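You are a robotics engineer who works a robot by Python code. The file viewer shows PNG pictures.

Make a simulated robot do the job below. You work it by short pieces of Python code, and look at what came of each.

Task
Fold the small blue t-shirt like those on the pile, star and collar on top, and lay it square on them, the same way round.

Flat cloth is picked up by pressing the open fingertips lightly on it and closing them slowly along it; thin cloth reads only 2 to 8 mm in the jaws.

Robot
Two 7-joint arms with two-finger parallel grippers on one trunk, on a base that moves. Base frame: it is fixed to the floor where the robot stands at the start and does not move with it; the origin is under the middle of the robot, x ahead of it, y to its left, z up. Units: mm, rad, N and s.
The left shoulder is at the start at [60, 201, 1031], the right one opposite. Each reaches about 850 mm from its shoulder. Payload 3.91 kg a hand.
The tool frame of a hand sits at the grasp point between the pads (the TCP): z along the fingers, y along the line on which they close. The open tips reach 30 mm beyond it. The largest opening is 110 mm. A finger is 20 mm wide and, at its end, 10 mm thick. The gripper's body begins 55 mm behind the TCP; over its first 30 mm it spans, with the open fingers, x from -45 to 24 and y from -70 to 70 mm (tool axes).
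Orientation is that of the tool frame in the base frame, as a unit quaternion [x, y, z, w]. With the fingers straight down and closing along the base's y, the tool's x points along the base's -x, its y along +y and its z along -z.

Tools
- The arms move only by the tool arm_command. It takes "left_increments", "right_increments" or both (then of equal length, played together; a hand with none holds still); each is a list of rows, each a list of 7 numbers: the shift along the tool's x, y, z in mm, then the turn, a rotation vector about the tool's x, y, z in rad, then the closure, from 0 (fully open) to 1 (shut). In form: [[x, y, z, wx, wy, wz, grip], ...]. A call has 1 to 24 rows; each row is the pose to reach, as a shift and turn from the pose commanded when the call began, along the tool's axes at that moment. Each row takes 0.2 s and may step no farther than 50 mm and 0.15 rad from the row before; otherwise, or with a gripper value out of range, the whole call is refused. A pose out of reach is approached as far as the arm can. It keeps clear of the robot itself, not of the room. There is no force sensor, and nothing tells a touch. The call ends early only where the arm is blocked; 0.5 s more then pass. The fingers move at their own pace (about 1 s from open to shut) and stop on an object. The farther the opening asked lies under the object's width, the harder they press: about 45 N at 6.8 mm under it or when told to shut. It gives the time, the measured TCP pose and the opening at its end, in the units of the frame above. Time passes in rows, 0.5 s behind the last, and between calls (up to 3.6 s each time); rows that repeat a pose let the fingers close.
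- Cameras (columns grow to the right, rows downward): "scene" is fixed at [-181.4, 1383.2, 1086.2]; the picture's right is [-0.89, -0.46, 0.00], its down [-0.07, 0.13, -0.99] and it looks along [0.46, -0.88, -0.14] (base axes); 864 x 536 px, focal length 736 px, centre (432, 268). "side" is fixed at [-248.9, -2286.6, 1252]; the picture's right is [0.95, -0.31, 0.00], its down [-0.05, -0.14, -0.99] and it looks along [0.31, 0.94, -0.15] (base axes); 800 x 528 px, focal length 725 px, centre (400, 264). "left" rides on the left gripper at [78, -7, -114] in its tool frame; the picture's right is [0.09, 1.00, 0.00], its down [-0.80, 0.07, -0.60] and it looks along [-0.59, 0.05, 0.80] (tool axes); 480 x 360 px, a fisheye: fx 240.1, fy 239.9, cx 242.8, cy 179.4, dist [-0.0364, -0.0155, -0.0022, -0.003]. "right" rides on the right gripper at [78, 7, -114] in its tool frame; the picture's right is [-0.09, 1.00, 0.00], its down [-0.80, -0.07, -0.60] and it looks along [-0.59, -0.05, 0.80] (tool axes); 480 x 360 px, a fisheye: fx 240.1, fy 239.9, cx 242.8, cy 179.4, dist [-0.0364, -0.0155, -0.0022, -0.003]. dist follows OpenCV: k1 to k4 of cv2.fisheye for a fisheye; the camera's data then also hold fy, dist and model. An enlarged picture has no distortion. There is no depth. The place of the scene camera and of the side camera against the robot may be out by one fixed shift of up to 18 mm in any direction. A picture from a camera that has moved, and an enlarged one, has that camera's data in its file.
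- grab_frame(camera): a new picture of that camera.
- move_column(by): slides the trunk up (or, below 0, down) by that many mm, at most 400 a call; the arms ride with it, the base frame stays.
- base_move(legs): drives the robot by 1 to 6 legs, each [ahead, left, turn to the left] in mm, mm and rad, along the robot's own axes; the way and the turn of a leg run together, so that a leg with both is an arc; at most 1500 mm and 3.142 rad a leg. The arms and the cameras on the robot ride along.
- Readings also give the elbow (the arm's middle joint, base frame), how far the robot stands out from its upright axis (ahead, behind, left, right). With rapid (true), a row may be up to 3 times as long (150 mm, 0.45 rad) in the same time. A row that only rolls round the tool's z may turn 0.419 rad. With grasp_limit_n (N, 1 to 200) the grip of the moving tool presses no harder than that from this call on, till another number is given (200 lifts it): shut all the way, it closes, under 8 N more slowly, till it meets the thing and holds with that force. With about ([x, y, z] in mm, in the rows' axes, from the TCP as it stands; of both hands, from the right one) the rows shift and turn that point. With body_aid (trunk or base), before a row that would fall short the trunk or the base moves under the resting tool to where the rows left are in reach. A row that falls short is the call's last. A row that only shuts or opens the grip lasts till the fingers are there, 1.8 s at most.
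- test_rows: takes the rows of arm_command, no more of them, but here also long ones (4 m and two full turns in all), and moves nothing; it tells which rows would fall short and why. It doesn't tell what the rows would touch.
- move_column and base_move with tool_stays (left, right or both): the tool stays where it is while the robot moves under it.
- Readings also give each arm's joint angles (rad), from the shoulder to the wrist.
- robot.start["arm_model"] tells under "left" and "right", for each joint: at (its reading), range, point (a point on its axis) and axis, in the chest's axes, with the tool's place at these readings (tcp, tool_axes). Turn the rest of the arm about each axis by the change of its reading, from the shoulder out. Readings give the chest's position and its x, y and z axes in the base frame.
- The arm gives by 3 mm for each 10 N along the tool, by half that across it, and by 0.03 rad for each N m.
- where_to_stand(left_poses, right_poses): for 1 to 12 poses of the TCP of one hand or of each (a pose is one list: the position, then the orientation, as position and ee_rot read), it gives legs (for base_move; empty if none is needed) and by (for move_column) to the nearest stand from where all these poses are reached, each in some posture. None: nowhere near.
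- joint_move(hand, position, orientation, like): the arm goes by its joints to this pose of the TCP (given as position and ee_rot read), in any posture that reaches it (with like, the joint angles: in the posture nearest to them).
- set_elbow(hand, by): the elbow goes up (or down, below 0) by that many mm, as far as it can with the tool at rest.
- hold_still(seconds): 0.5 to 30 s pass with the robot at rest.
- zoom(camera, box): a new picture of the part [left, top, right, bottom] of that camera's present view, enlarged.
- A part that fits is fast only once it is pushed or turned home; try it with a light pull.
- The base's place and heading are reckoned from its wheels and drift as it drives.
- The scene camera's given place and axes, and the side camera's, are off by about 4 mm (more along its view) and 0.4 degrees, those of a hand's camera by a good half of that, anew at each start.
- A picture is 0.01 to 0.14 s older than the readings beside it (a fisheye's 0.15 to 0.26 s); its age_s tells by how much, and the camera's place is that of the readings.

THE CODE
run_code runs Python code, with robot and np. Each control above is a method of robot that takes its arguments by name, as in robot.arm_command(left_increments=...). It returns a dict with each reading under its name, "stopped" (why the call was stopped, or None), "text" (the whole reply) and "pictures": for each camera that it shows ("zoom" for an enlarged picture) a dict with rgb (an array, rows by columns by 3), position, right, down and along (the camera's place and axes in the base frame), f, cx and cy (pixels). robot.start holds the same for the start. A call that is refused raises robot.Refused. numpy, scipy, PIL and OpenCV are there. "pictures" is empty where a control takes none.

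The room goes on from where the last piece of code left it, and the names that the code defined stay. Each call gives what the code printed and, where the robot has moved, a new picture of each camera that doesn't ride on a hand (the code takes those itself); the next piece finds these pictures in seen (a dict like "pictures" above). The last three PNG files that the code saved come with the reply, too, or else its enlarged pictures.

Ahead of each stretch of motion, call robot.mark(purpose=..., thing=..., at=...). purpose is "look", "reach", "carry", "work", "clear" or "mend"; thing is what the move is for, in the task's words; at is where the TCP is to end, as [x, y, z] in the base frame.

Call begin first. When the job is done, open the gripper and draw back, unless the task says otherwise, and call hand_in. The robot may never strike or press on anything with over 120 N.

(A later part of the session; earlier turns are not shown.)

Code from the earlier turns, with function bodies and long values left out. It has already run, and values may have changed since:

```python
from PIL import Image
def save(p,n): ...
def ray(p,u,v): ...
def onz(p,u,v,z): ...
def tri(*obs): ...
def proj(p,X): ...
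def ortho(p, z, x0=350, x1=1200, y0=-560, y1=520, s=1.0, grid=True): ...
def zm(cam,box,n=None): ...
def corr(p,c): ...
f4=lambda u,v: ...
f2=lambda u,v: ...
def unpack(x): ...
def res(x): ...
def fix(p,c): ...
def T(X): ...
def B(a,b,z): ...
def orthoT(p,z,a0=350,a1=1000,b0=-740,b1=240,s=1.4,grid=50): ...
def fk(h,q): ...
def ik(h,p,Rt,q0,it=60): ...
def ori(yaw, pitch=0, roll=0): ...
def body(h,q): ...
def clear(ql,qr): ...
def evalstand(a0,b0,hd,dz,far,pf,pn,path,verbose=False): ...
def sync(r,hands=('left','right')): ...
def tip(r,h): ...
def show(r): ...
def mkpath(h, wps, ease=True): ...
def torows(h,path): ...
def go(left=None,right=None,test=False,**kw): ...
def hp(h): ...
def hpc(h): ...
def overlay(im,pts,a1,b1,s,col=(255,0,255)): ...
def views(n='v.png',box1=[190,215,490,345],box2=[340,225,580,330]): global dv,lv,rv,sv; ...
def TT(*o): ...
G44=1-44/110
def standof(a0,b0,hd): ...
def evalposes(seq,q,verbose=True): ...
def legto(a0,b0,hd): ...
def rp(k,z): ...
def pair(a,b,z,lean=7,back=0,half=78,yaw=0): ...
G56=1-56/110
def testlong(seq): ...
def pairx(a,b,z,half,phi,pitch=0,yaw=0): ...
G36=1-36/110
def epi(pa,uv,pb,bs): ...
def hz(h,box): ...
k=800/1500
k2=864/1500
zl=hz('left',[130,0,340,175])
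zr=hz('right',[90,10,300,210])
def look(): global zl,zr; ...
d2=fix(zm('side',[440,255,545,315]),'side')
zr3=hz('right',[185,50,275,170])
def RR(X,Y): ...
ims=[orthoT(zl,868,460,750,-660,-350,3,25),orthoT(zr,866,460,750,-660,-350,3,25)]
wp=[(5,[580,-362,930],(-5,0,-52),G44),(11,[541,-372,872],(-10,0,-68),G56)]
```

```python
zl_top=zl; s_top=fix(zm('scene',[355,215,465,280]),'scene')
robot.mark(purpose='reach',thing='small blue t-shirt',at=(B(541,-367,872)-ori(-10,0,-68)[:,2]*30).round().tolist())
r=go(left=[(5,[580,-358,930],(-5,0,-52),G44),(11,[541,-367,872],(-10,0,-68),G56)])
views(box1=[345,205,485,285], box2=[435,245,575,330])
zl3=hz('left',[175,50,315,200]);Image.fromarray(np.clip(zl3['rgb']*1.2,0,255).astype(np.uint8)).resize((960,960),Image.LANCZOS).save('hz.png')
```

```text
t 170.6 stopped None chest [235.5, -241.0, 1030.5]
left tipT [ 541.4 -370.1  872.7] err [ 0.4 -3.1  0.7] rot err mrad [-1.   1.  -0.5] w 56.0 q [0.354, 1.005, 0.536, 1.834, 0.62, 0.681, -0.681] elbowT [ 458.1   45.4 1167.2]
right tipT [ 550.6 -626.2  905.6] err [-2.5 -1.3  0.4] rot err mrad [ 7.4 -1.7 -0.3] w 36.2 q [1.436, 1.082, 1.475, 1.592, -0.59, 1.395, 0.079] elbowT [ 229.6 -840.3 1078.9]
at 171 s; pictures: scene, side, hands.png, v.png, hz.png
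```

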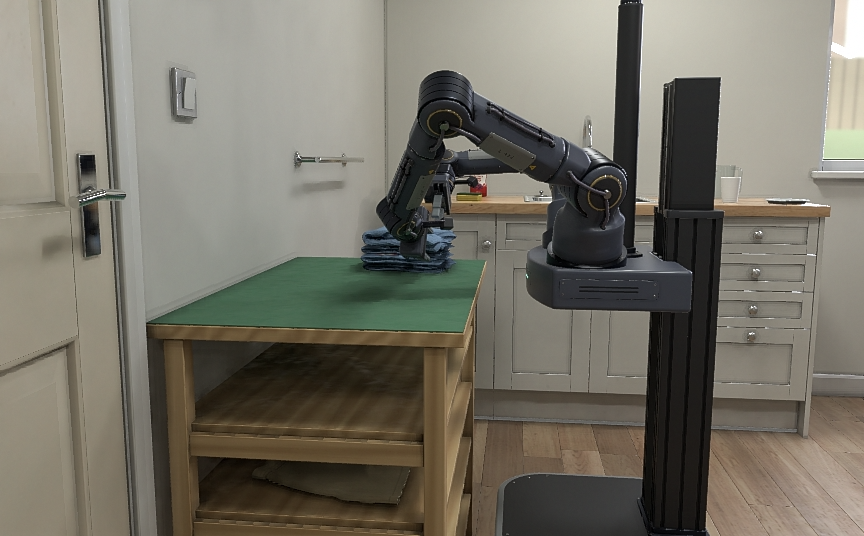

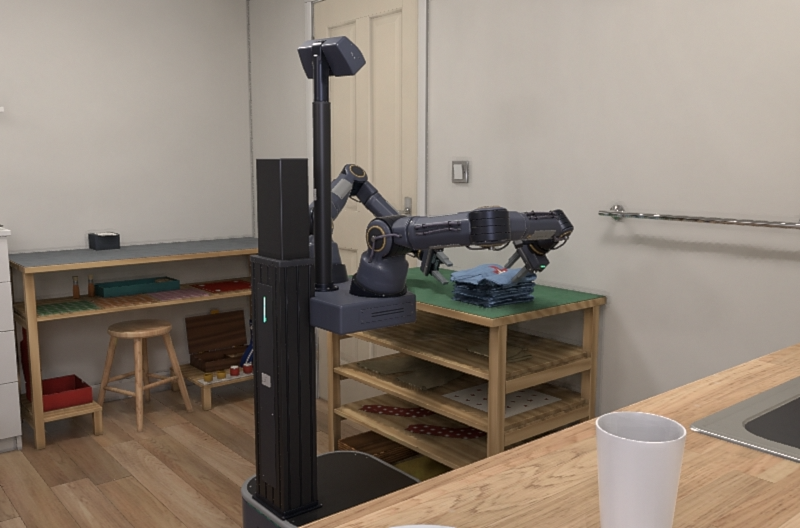

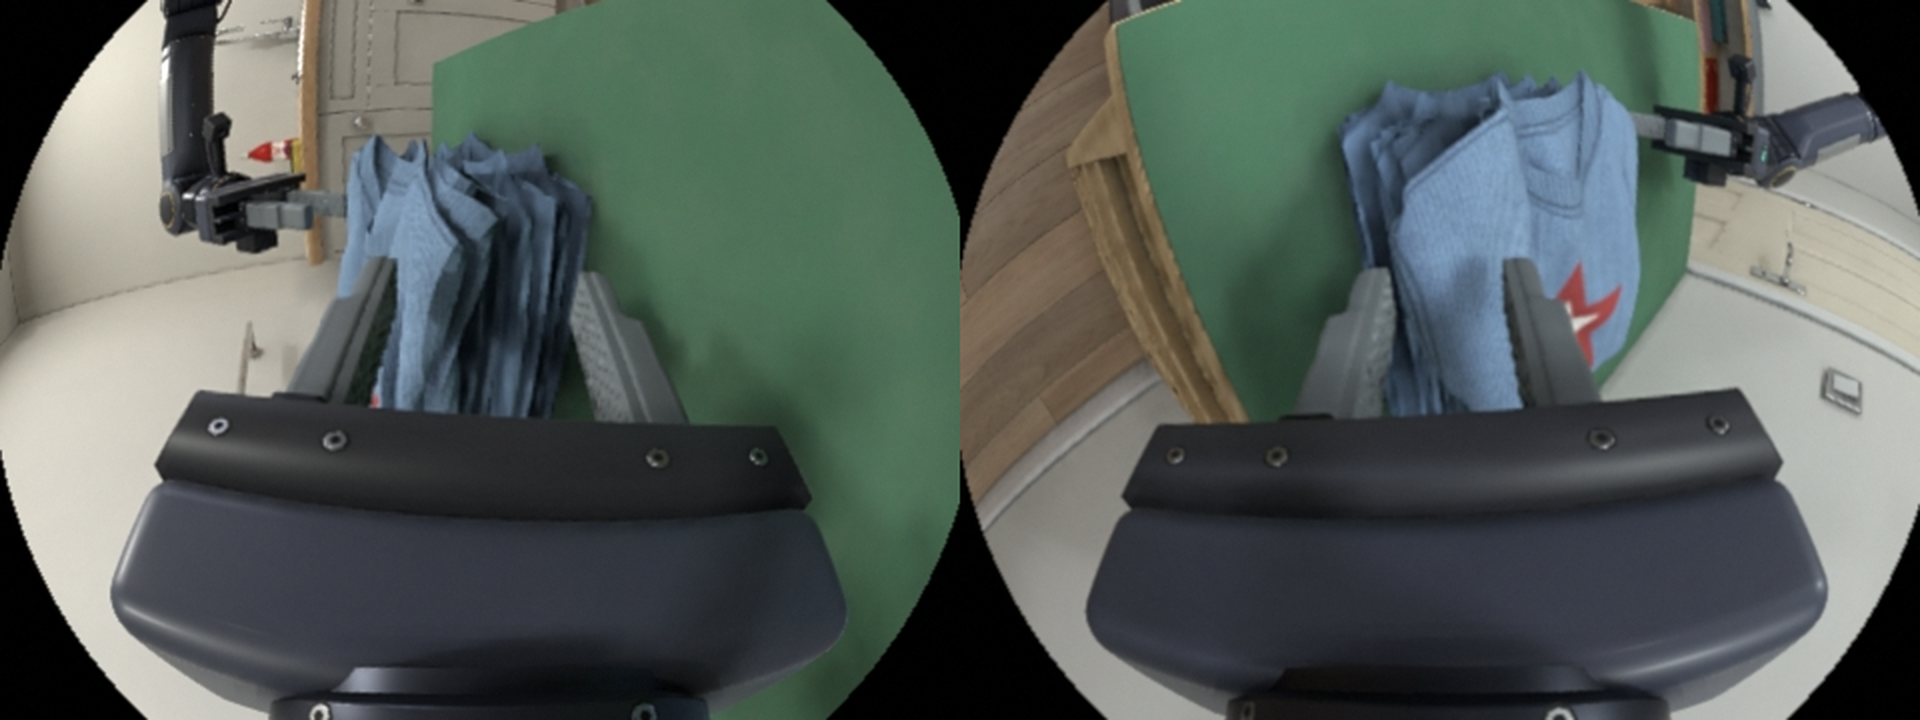

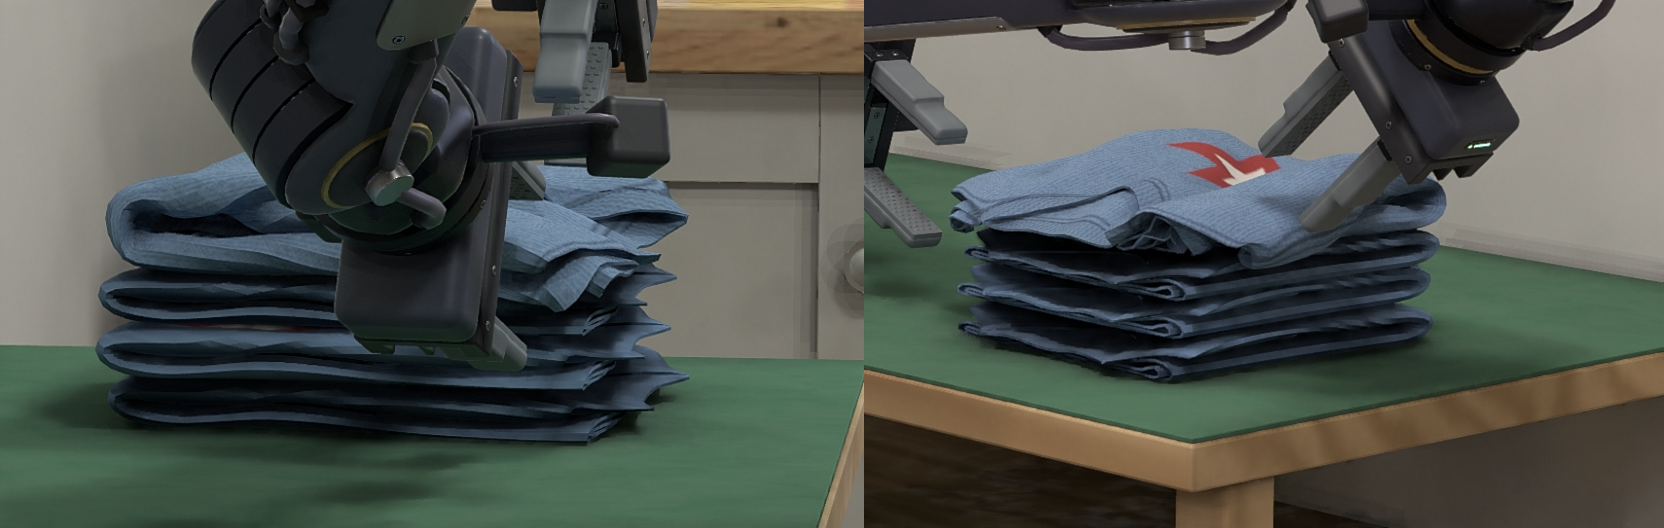

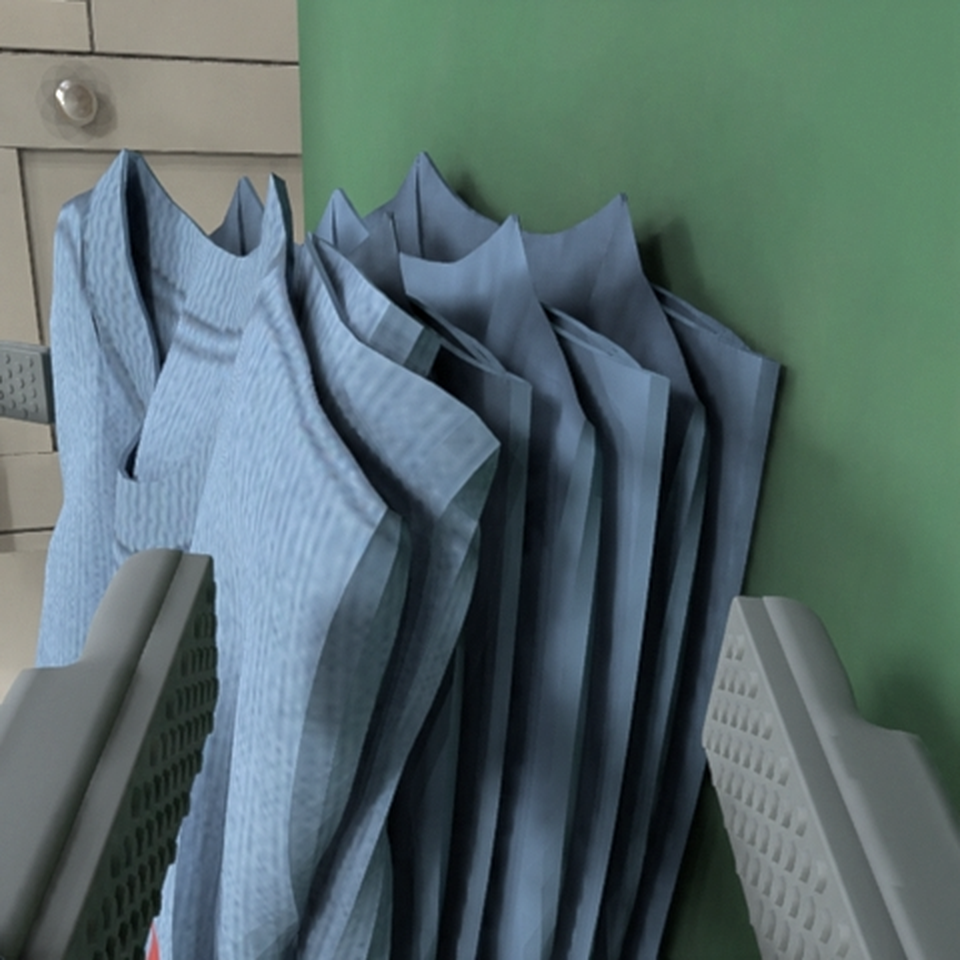

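```python
print('L sh',TT((zl_top,787/2,262/2),(zl3,392/2,513/2)),TT((zl3,392/2,513/2),(d2,148*k,350*k)))
print('L hem',TT((zl_top,812/2,226/2),(zl3,500/2,443/2)),TT((zl3,500/2,443/2),(d2,148*k,425*k)))
print('p3',TT((zl3,528/2,382/2),(d2,181*k,503*k)),'p2',TT((zl3,665/2,378/2),(d2,165*k,596*k)),'p1',TT((zl3,777/2,364/2),(d2,165*k,690*k)))
print('p3 sh',TT((zl3,596/2,427/2),(d2,196*k,548*k)))
print('hem edge', TT((zl3,476/2,520/2),(s_top,1045*k2,500*k2)))
```

```text
L sh (array([ 531. , -389.4,  873.8]), [1.0, 1.0]) (array([ 530.4, -384.4,  874.3]), [1.0, 1.0])
L hem (array([ 522.9, -391. ,  858.1]), [1.3, 1.3]) (array([ 524.2, -390.5,  857.8]), [0.1, 0.1])
p3 (array([ 518.7, -408.3,  844.3]), [1.4, 1.4]) p2 (array([ 518. , -404.7,  823.1]), [1.7, 1.7]) p1 (array([ 516.8, -406.5,  802.2]), [1.8, 1.8])
p3 sh (array([ 525.2, -406.7,  833.3]), [1.5, 1.5])
hem edge (array([ 532. , -389.2,  860.7]), [2.0, 2.0])
at 171 s; pictures: none, as the robot has not moved
```

```python
robot.mark(purpose='reach',thing='small blue t-shirt',at=(B(537,-404,877)-ori(-10,0,-72)[:,2]*30).round().tolist())
r=go(left=[(5,[537,-407,872],(-10,0,-70),G56),(8,[537,-406,874],(-10,0,-72),0.76),(11,[537,-404,877],(-10,0,-72),1.0),(12,[537,-404,877],(-10,0,-72),1.0)])
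zl3=hz('left',[175,50,315,200]);Image.fromarray(np.clip(zl3['rgb']*1.2,0,255).astype(np.uint8)).resize((960,960),Image.LANCZOS).rotate(-90).save('hz.png')
d3=fix(zm('side',[435,250,505,295]),'side');Image.fromarray(d3['rgb']).resize((1200,792),Image.LANCZOS).save('d2.png')
```

```text
t 173.4 stopped None chest [235.5, -241.1, 1030.5]
left tipT [ 537.6 -405.9  877.5] err [ 0.7 -1.9  0.5] rot err mrad [-0.2 -0.6 -1.9] w 4.6 q [0.335, 1.093, 0.597, 1.817, 0.66, 0.628, -0.712] elbowT [ 472.4   36.8 1143.7]
right tipT [ 550.6 -626.3  905.6] err [-2.5 -1.4  0.4] rot err mrad [ 7.4 -1.7 -0.3] w 36.2 q [1.436, 1.082, 1.475, 1.592, -0.59, 1.395, 0.079] elbowT [ 229.6 -840.3 1078.9]
at 173 s; pictures: scene, side, hz.png, d2.png
```

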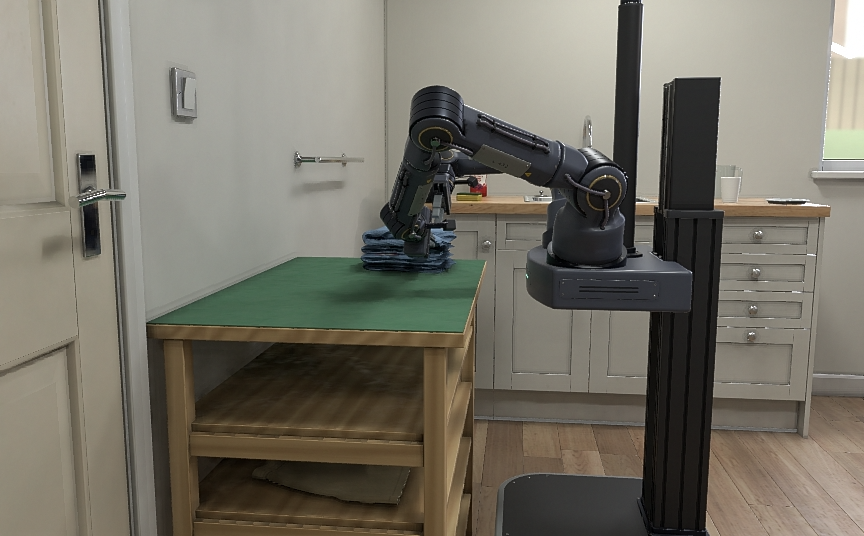

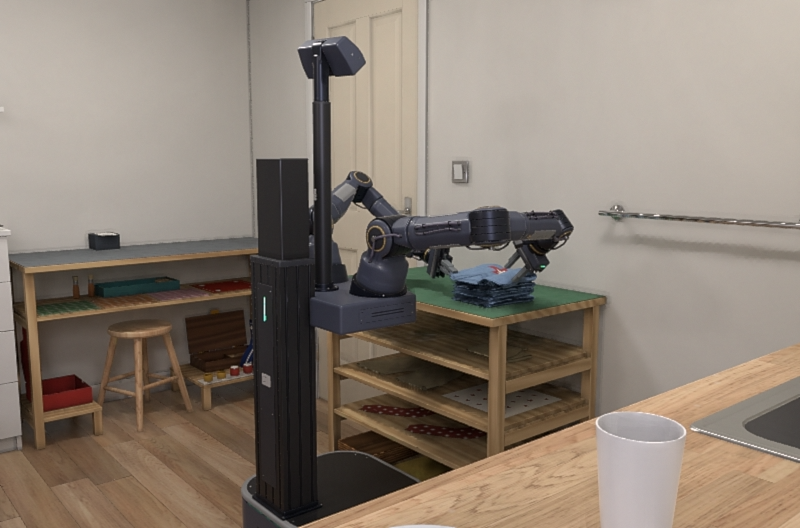

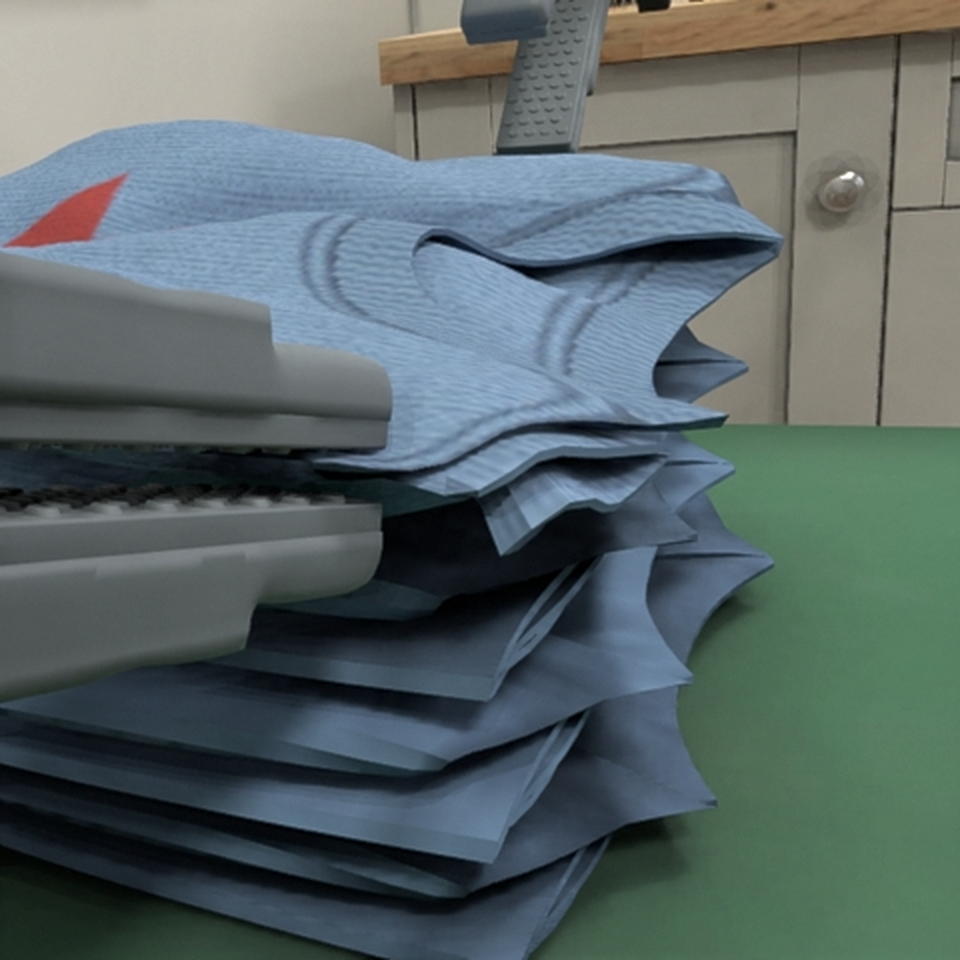

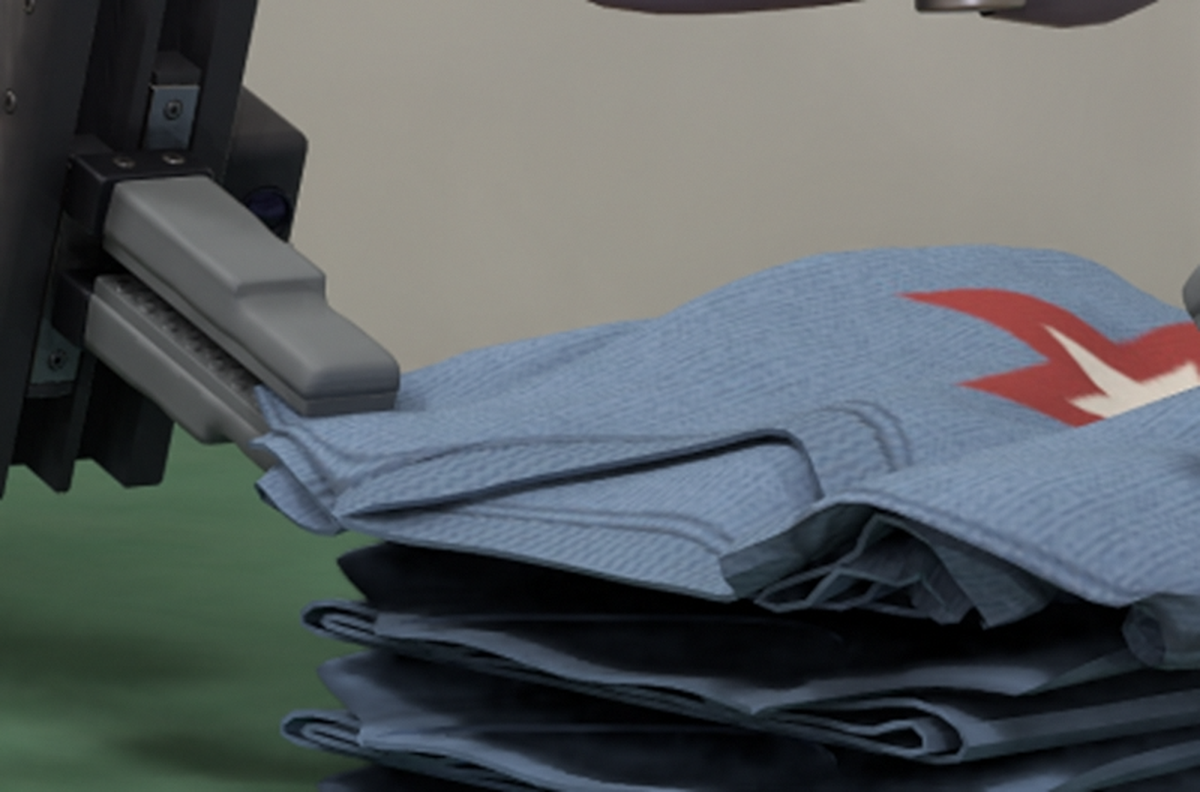

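```python
robot.mark(purpose='work',thing='small blue t-shirt',at=(B(538,-450,889)-ori(3,0,-52)[:,2]*30).round().tolist())
r=go(left=[(3,[537,-418,885],(-5,0,-72),1.0),(8,[538,-440,883],(3,0,-68),1.0),(13,[538,-450,889],(3,0,-52),G36),(14,[538,-450,889],(3,0,-52),G36)])
def look2():
    global zl,zr,d2
    zl=hz('left',[150,10,360,210]); zr=hz('right',[120,10,330,210])
    Image.fromarray(np.hstack([np.rot90(zl['rgb'],-1),np.rot90(zr['rgb'])])).resize((1920,960),Image.LANCZOS).save('hz.png')
    d2=fix(zm('side',[440,255,545,315]),'side')
    Image.fromarray(d2['rgb']).resize((1500,990),Image.LANCZOS).save('d2.png')
look2()
```

```text
t 176.6 stopped None chest [235.6, -241.2, 1030.5]
left tipT [ 536.2 -452.3  890. ] err [-1.8 -2.3  1. ] rot err mrad [0.8 2.3 0.3] w 35.8 q [-0.089, 0.855, 0.422, 1.927, 0.862, 0.253, -0.442] elbowT [ 443.4  -53.8 1245.3]
right tipT [ 550.8 -626.   905.6] err [-2.3 -1.1  0.4] rot err mrad [ 7.4 -1.7 -0.3] w 36.2 q [1.436, 1.08, 1.475, 1.593, -0.59, 1.395, 0.08] elbowT [ 229.6 -840.3 1078.9]
at 177 s; pictures: scene, side, hz.png, d2.png
```

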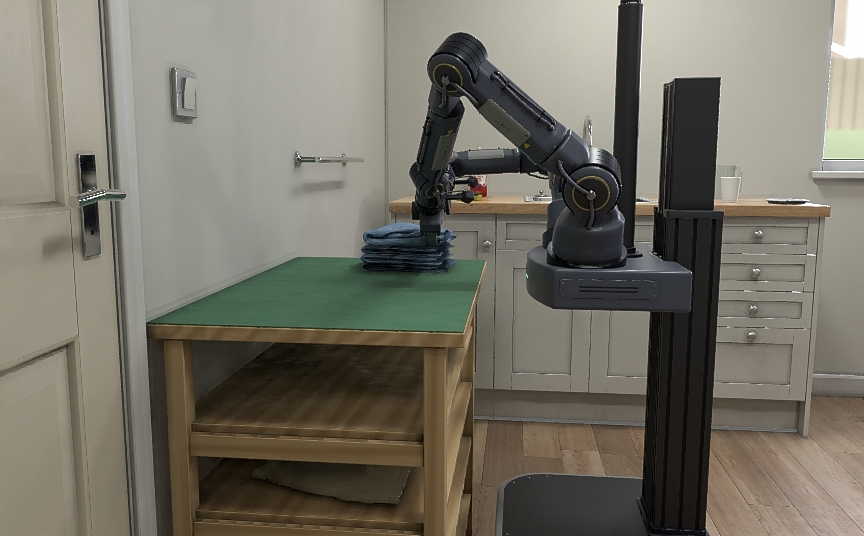

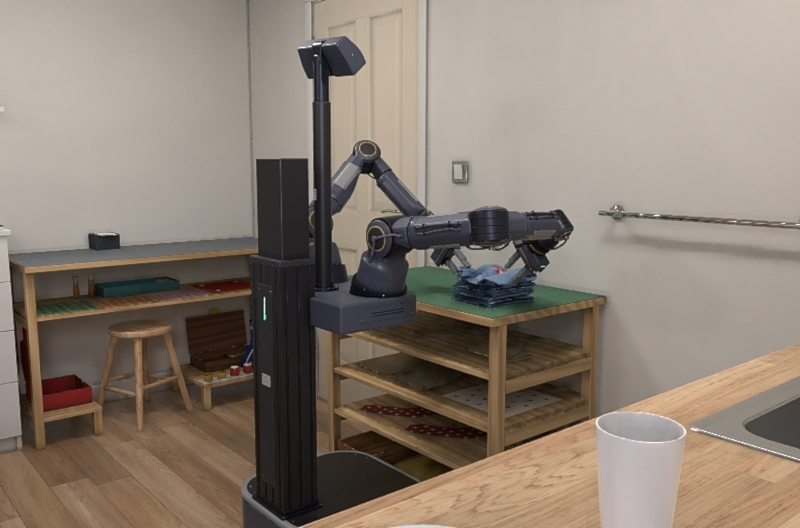

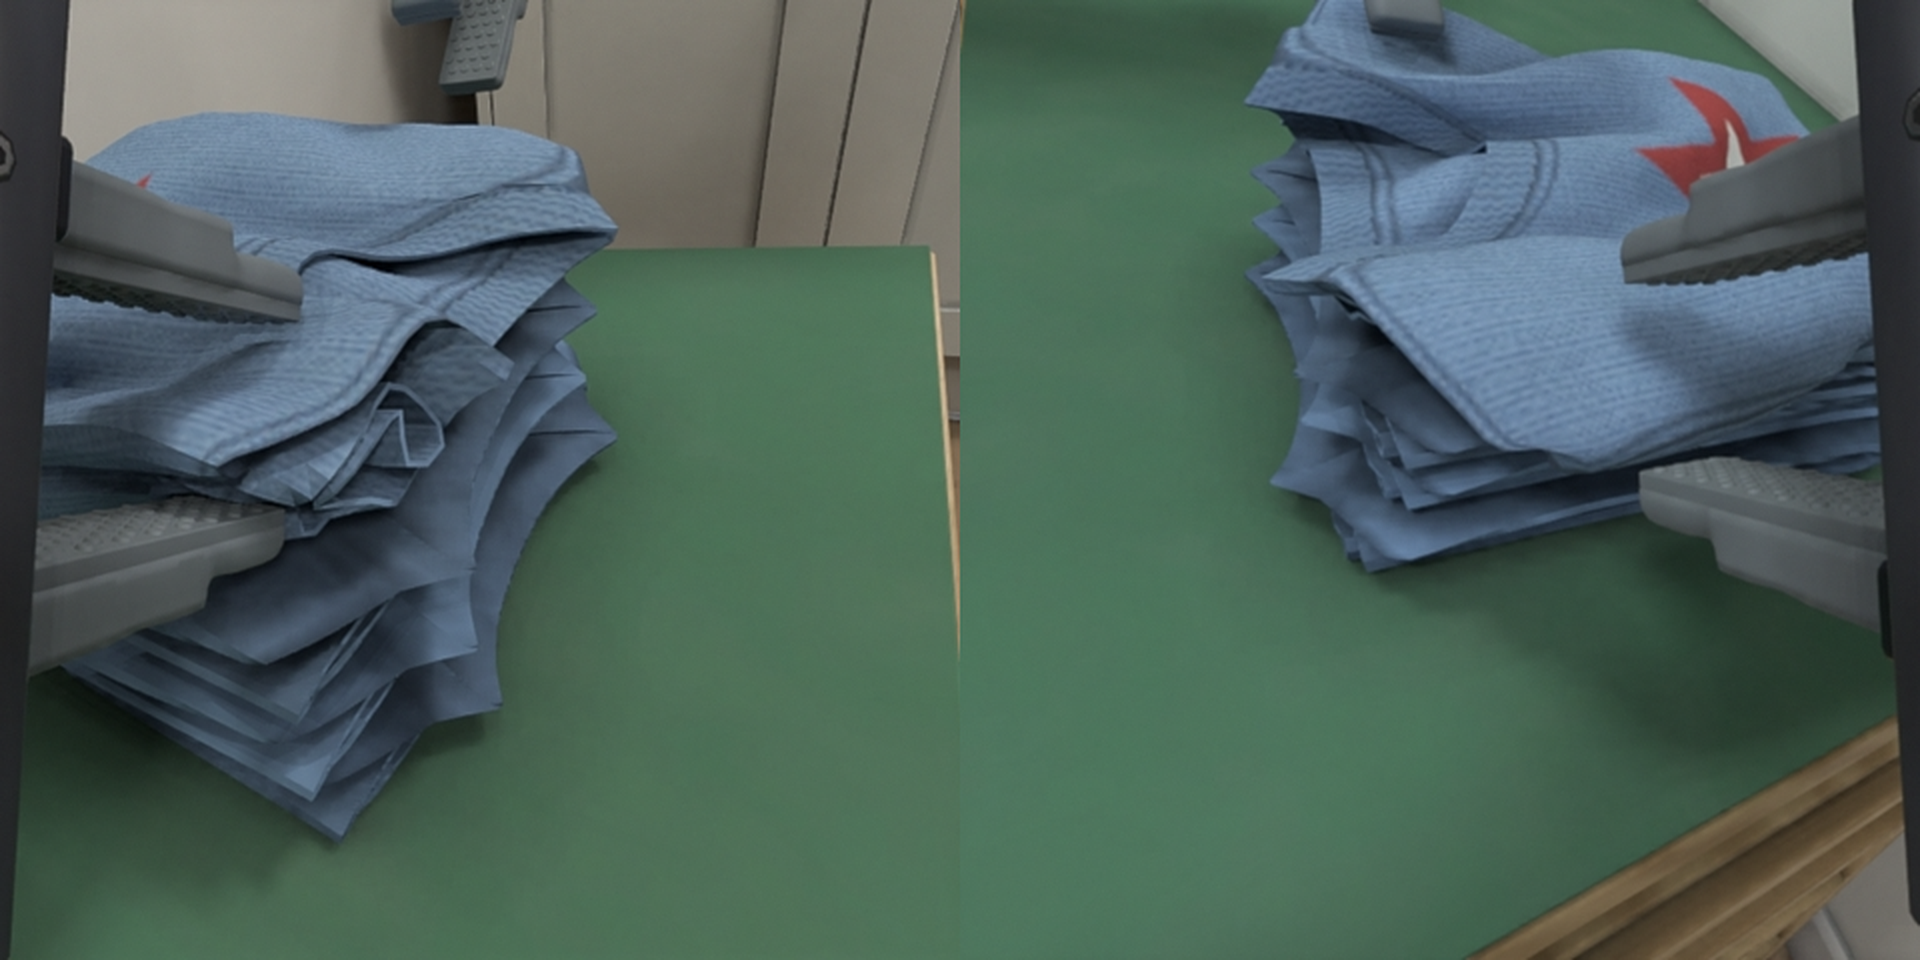

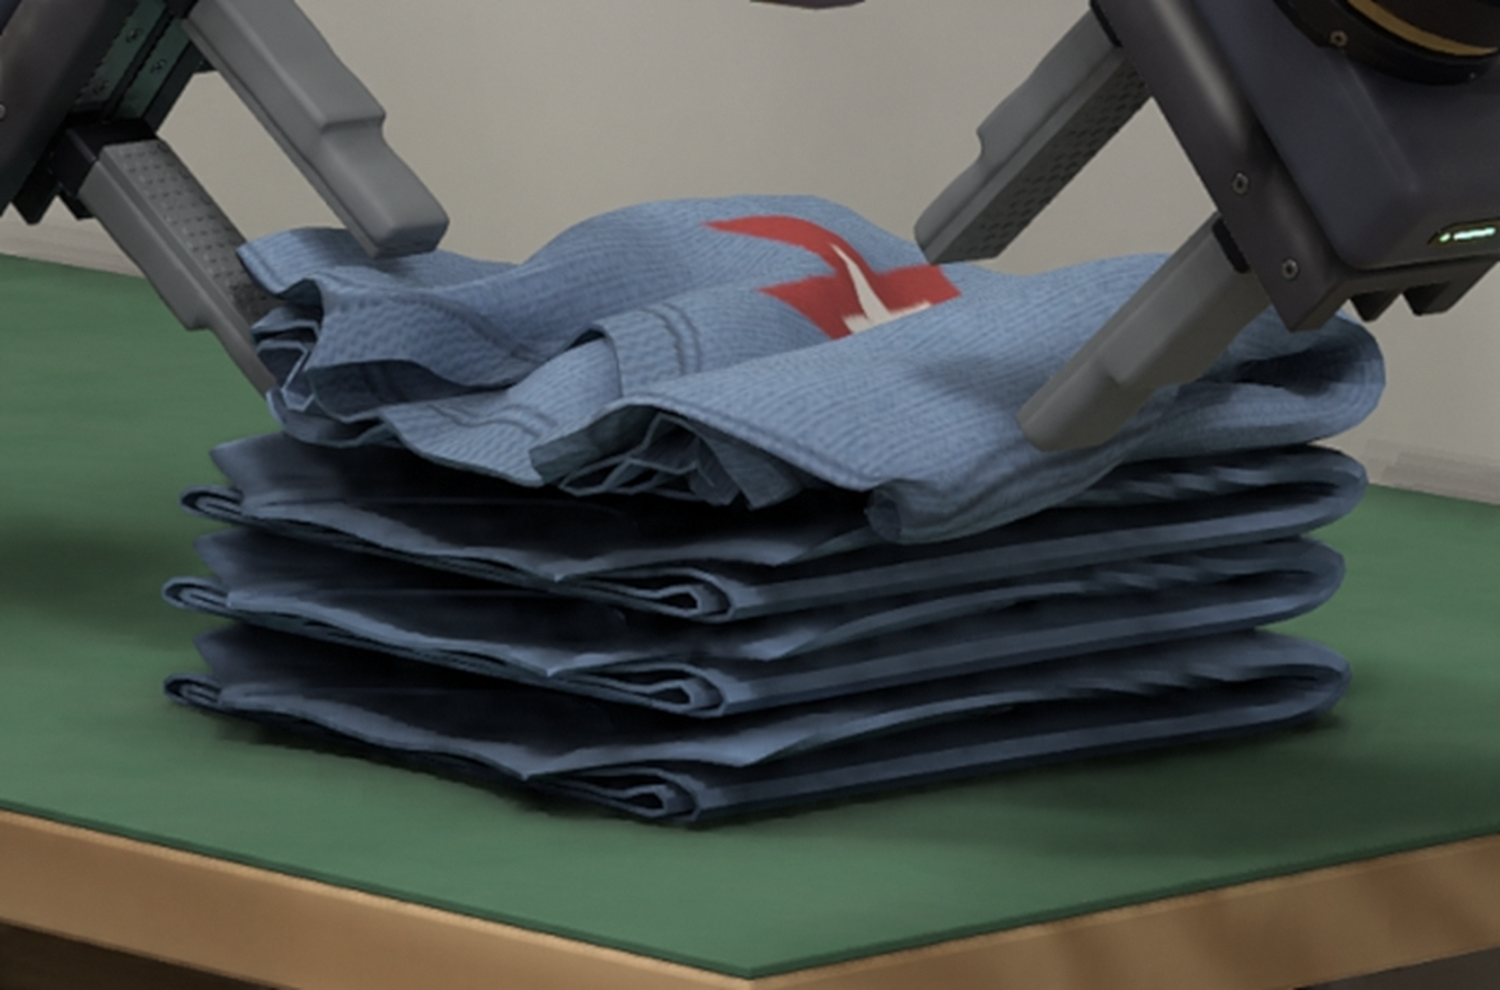

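```python
robot.mark(purpose='clear',thing='small blue t-shirt',at=(B(538,-378,905)-ori(0,0,-52)[:,2]*30).round().tolist())
r=go(left=[(5,[538,-412,890],(2,0,-52),G36),(9,[538,-378,905],(0,0,-52),G36)])
look2()
```

```text
t 179.0 stopped None chest [235.4, -241.2, 1030.5]
left tipT [ 536.9 -379.3  906.7] err [-1.  -1.4  1.8] rot err mrad [ 2.8  6.  -1. ] w 35.8 q [0.023, 0.698, 0.346, 1.981, 0.754, 0.475, -0.443] elbowT [ 407.2  -11.2 1270.3]
right tipT [ 550.7 -626.2  905.5] err [-2.4 -1.3  0.3] rot err mrad [ 7.4 -1.7 -0.3] w 36.2 q [1.436, 1.082, 1.473, 1.592, -0.59, 1.395, 0.079] elbowT [ 229.6 -840.3 1078.9]
at 179 s; pictures: scene, side, hz.png, d2.png
```

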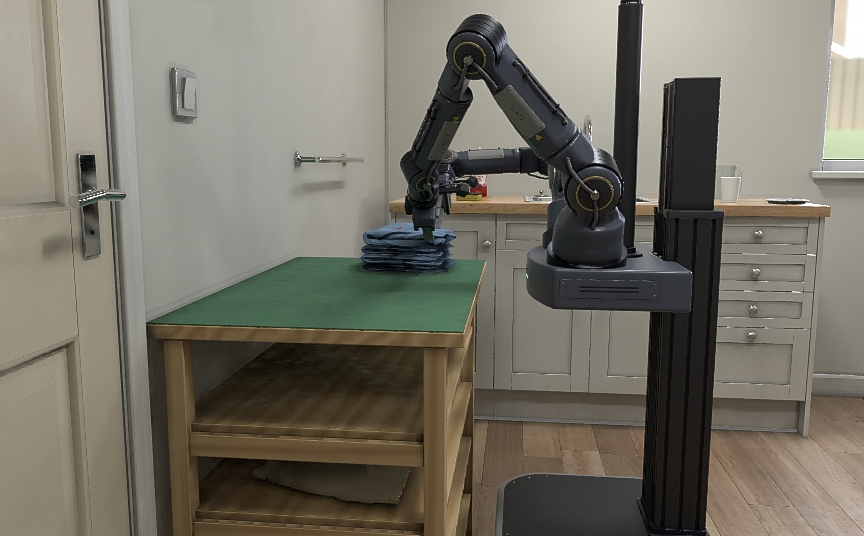

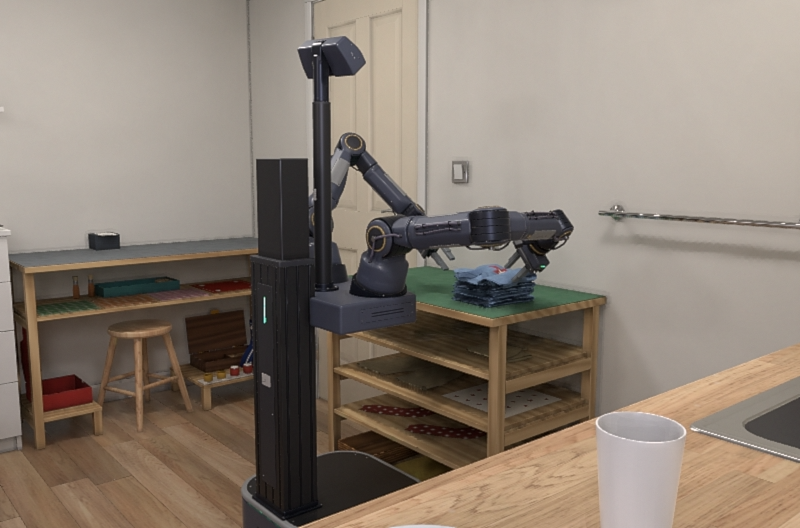

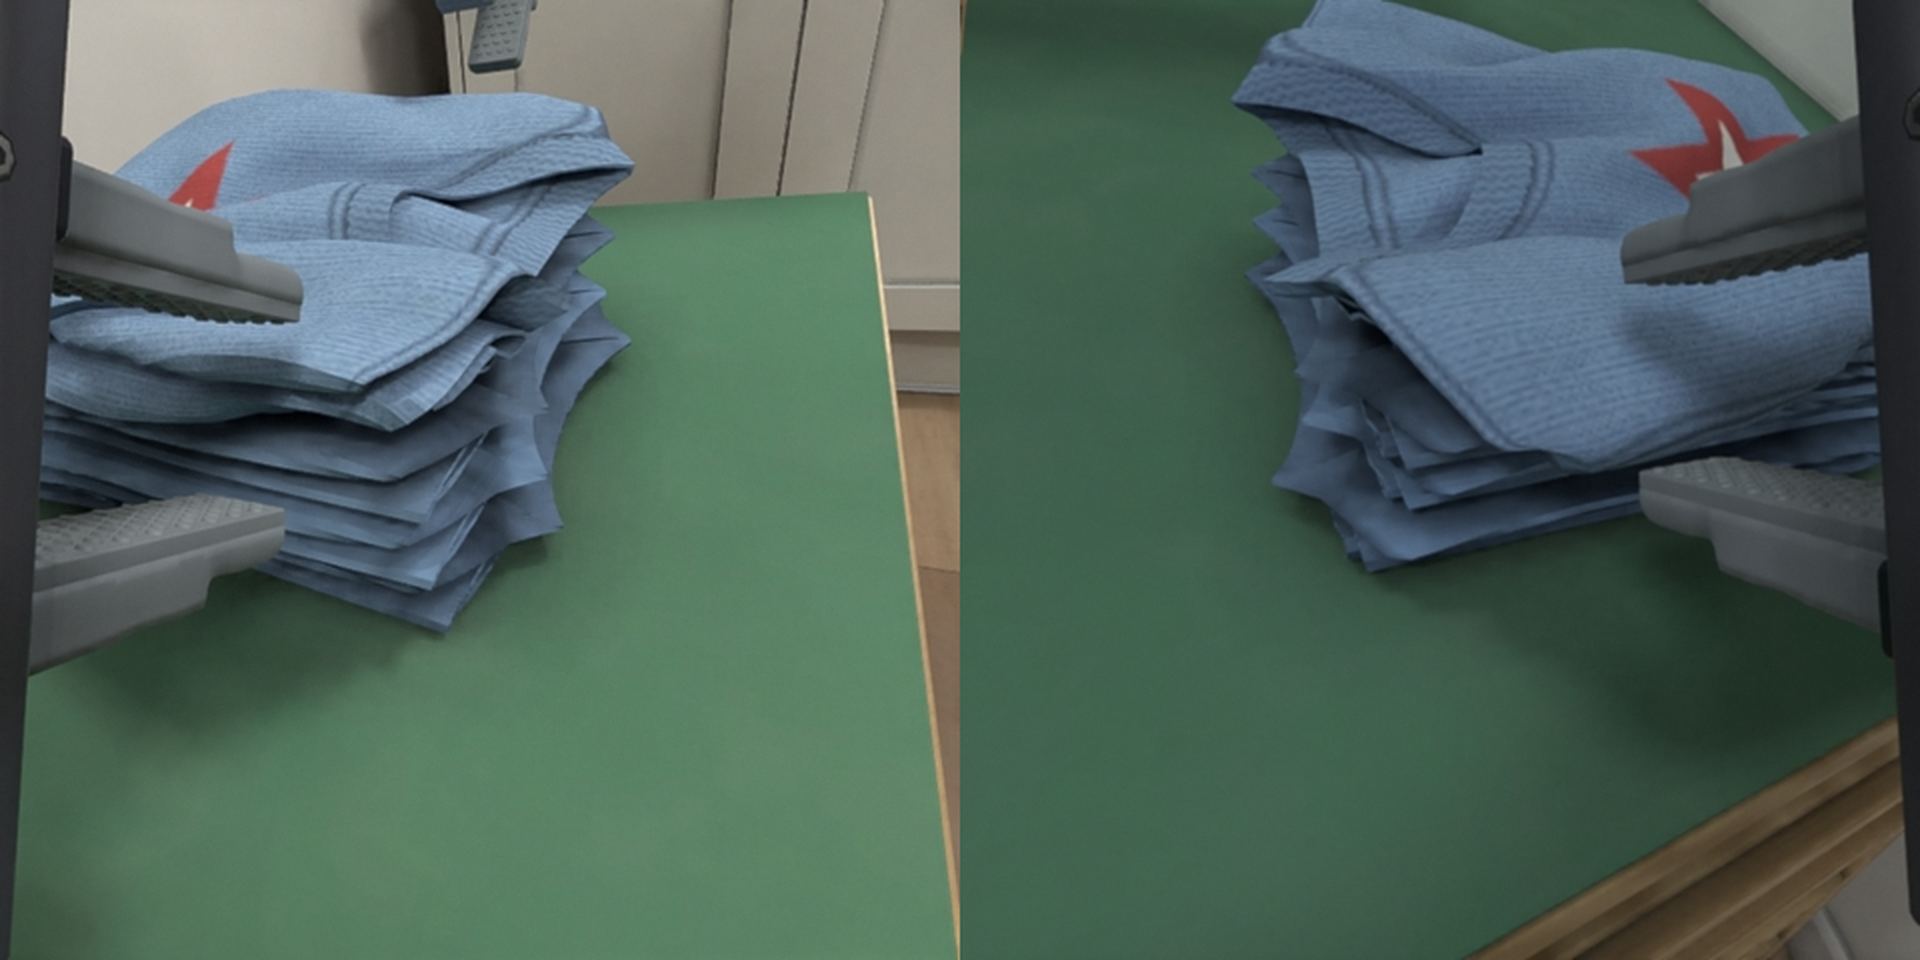

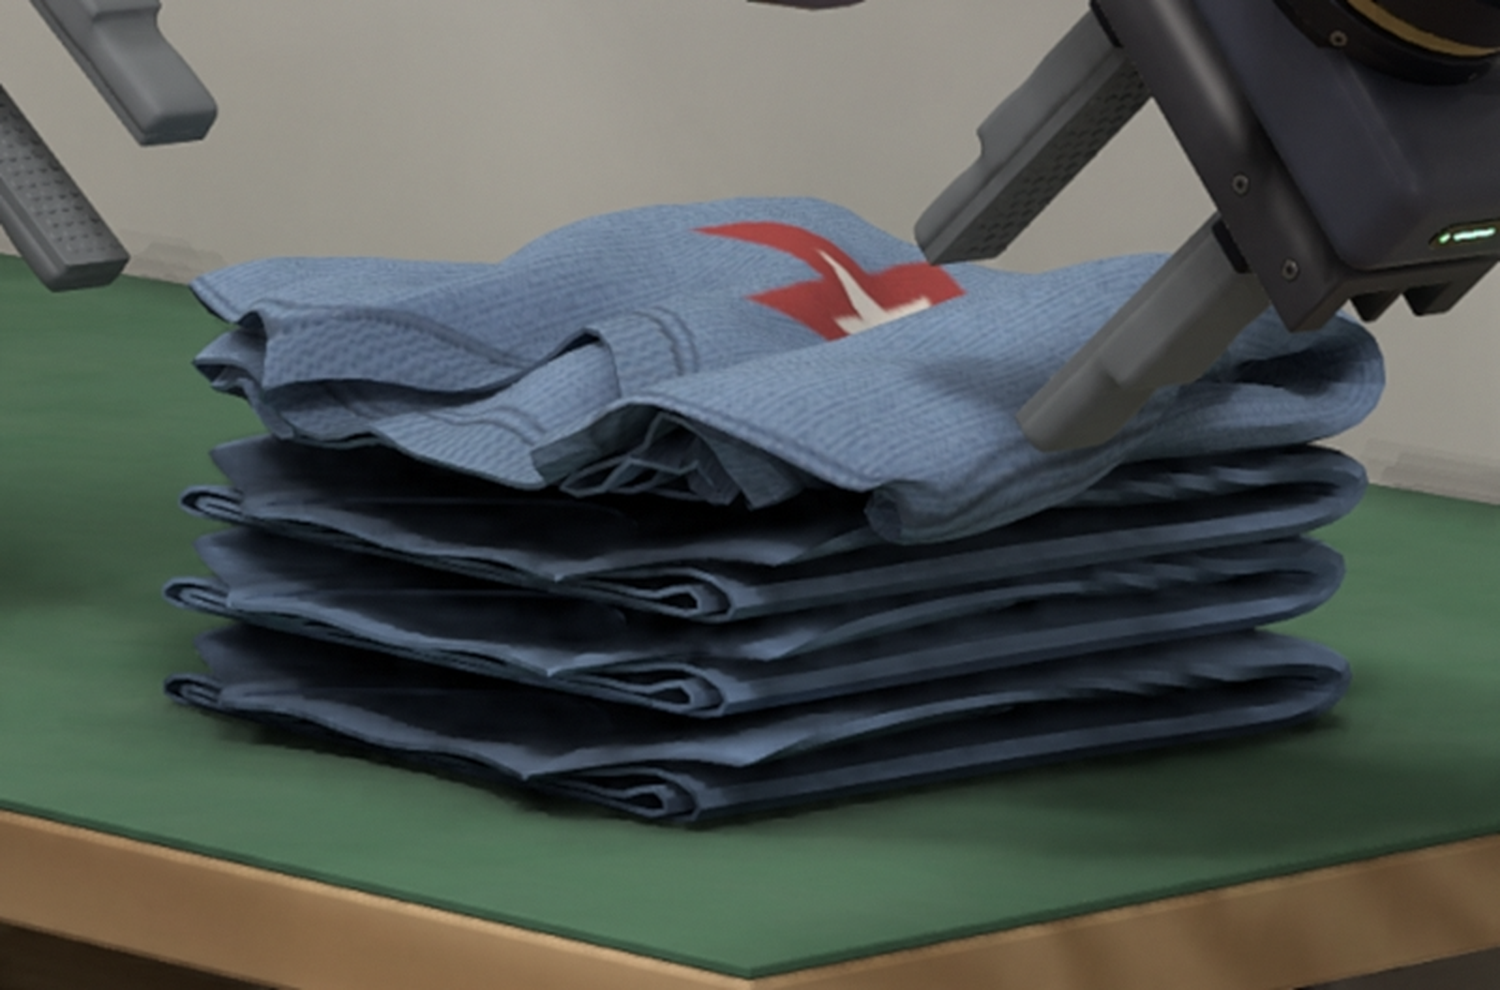

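```python
def LL(X,Y): return (zl,Y/2,479.5-X/2)
print('L sh',TT(LL(362,385),(d2,191*k,287*k)))
print('L hem',TT(LL(405,427),(d2,192*k,360*k)))
print('p3 sh',TT(LL(385,480),(d2,210*k,452*k)),'p3 hem',TT(LL(420,520),(d2,181*k,503*k)),'p1',TT(LL(445,630),(d2,165*k,690*k)))
print('collar L',TT(LL(533,275),RR(1232,101)),'collar R',TT(LL(633,166),RR(1265,277)))
print('neck L',TT(LL(500,268),RR(1275,40)))
s2=fix(zm('scene',[355,215,465,280]),'scene');Image.fromarray(s2['rgb']).resize((1500,930),Image.LANCZOS).save('s2.png')
```

```text
L sh (array([ 524.9, -404.6,  891.9]), [1.6, 1.6])
L hem (array([ 519.2, -410.5,  876.2]), [0.9, 0.9])
p3 sh (array([ 526.2, -410.7,  855.7]), [2.2, 2.2]) p3 hem (array([ 518.4, -409.5,  844.6]), [1.8, 1.8]) p1 (array([ 515.7, -407.9,  802.2]), [1.6, 1.6])
collar L (array([ 496.6, -468.4,  883. ]), [5.8, 5.8]) collar R (array([ 487.8, -548.6,  877.1]), [0.1, 0.1])
neck L (array([ 505.3, -453. ,  895.1]), [1.2, 1.2])
at 179 s; pictures: s2.png
```

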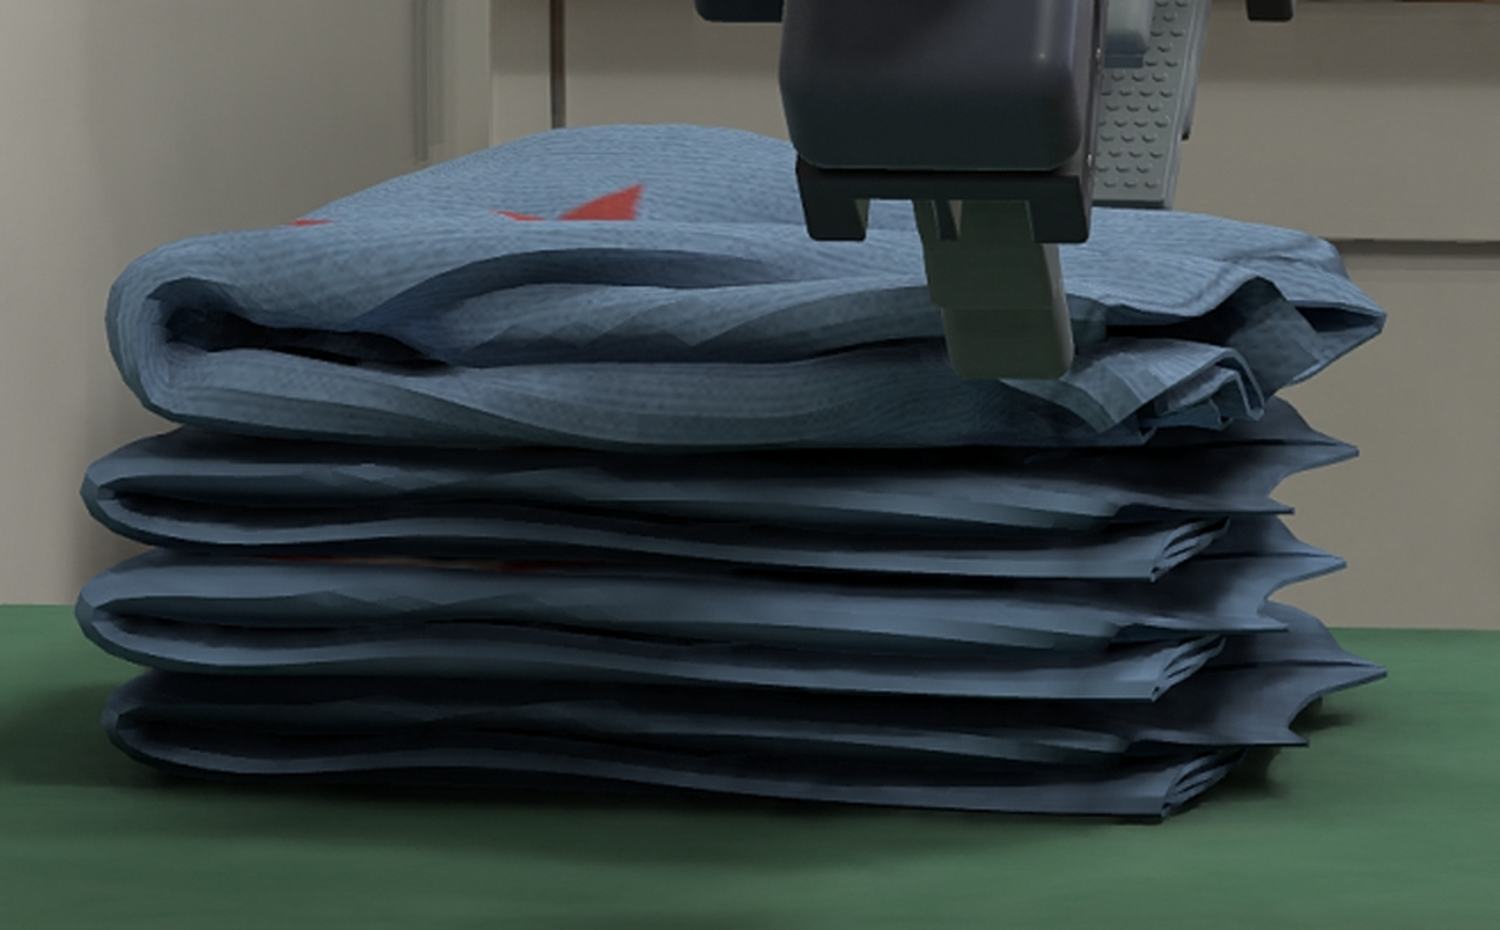

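```python
robot.mark(purpose='clear',thing='small blue t-shirt',at=(B(600,-385,1010)-ori(0,0,-25)[:,2]*30).round().tolist())
r=go(left=[(10,[600,-385,1010],(0,0,-25),G44)],right=[(10,[600,-620,1010],(0,0,25),G44)])
zl=hz('left',[130,0,350,175]); zr=hz('right',[140,0,360,175])
Image.fromarray(np.hstack([zl['rgb'],zr['rgb']])).resize((1920,960),Image.LANCZOS).save('hz.png')
sv=fix(zm('scene',[345,205,485,285]),'scene');dv=fix(zm('side',[425,240,565,325]),'side')
Image.fromarray(np.hstack([sv['rgb'][:528],dv['rgb']])).save('v.png')
```

```text
t 181.5 stopped None chest [236.0, -241.8, 1031.1]
left tipT [ 597.1 -388.1 1010.7] err [-2.9 -3.1  0.7] rot err mrad [1.3 2.  0.4] w 43.5 q [-0.613, 0.628, -0.134, 1.463, 0.182, 1.019, 0.414] elbowT [ 353.7 -121.4 1325.6]
right tipT [ 598.5 -621.4 1010.5] err [-1.6 -1.4  0.5] rot err mrad [ 1.5 -3.9  2.1] w 43.1 q [1.112, 0.759, 1.438, 1.412, -0.67, 1.569, 0.25] elbowT [ 292.3 -790.2 1190.3]
at 182 s; pictures: scene, side, hz.png, v.png
```

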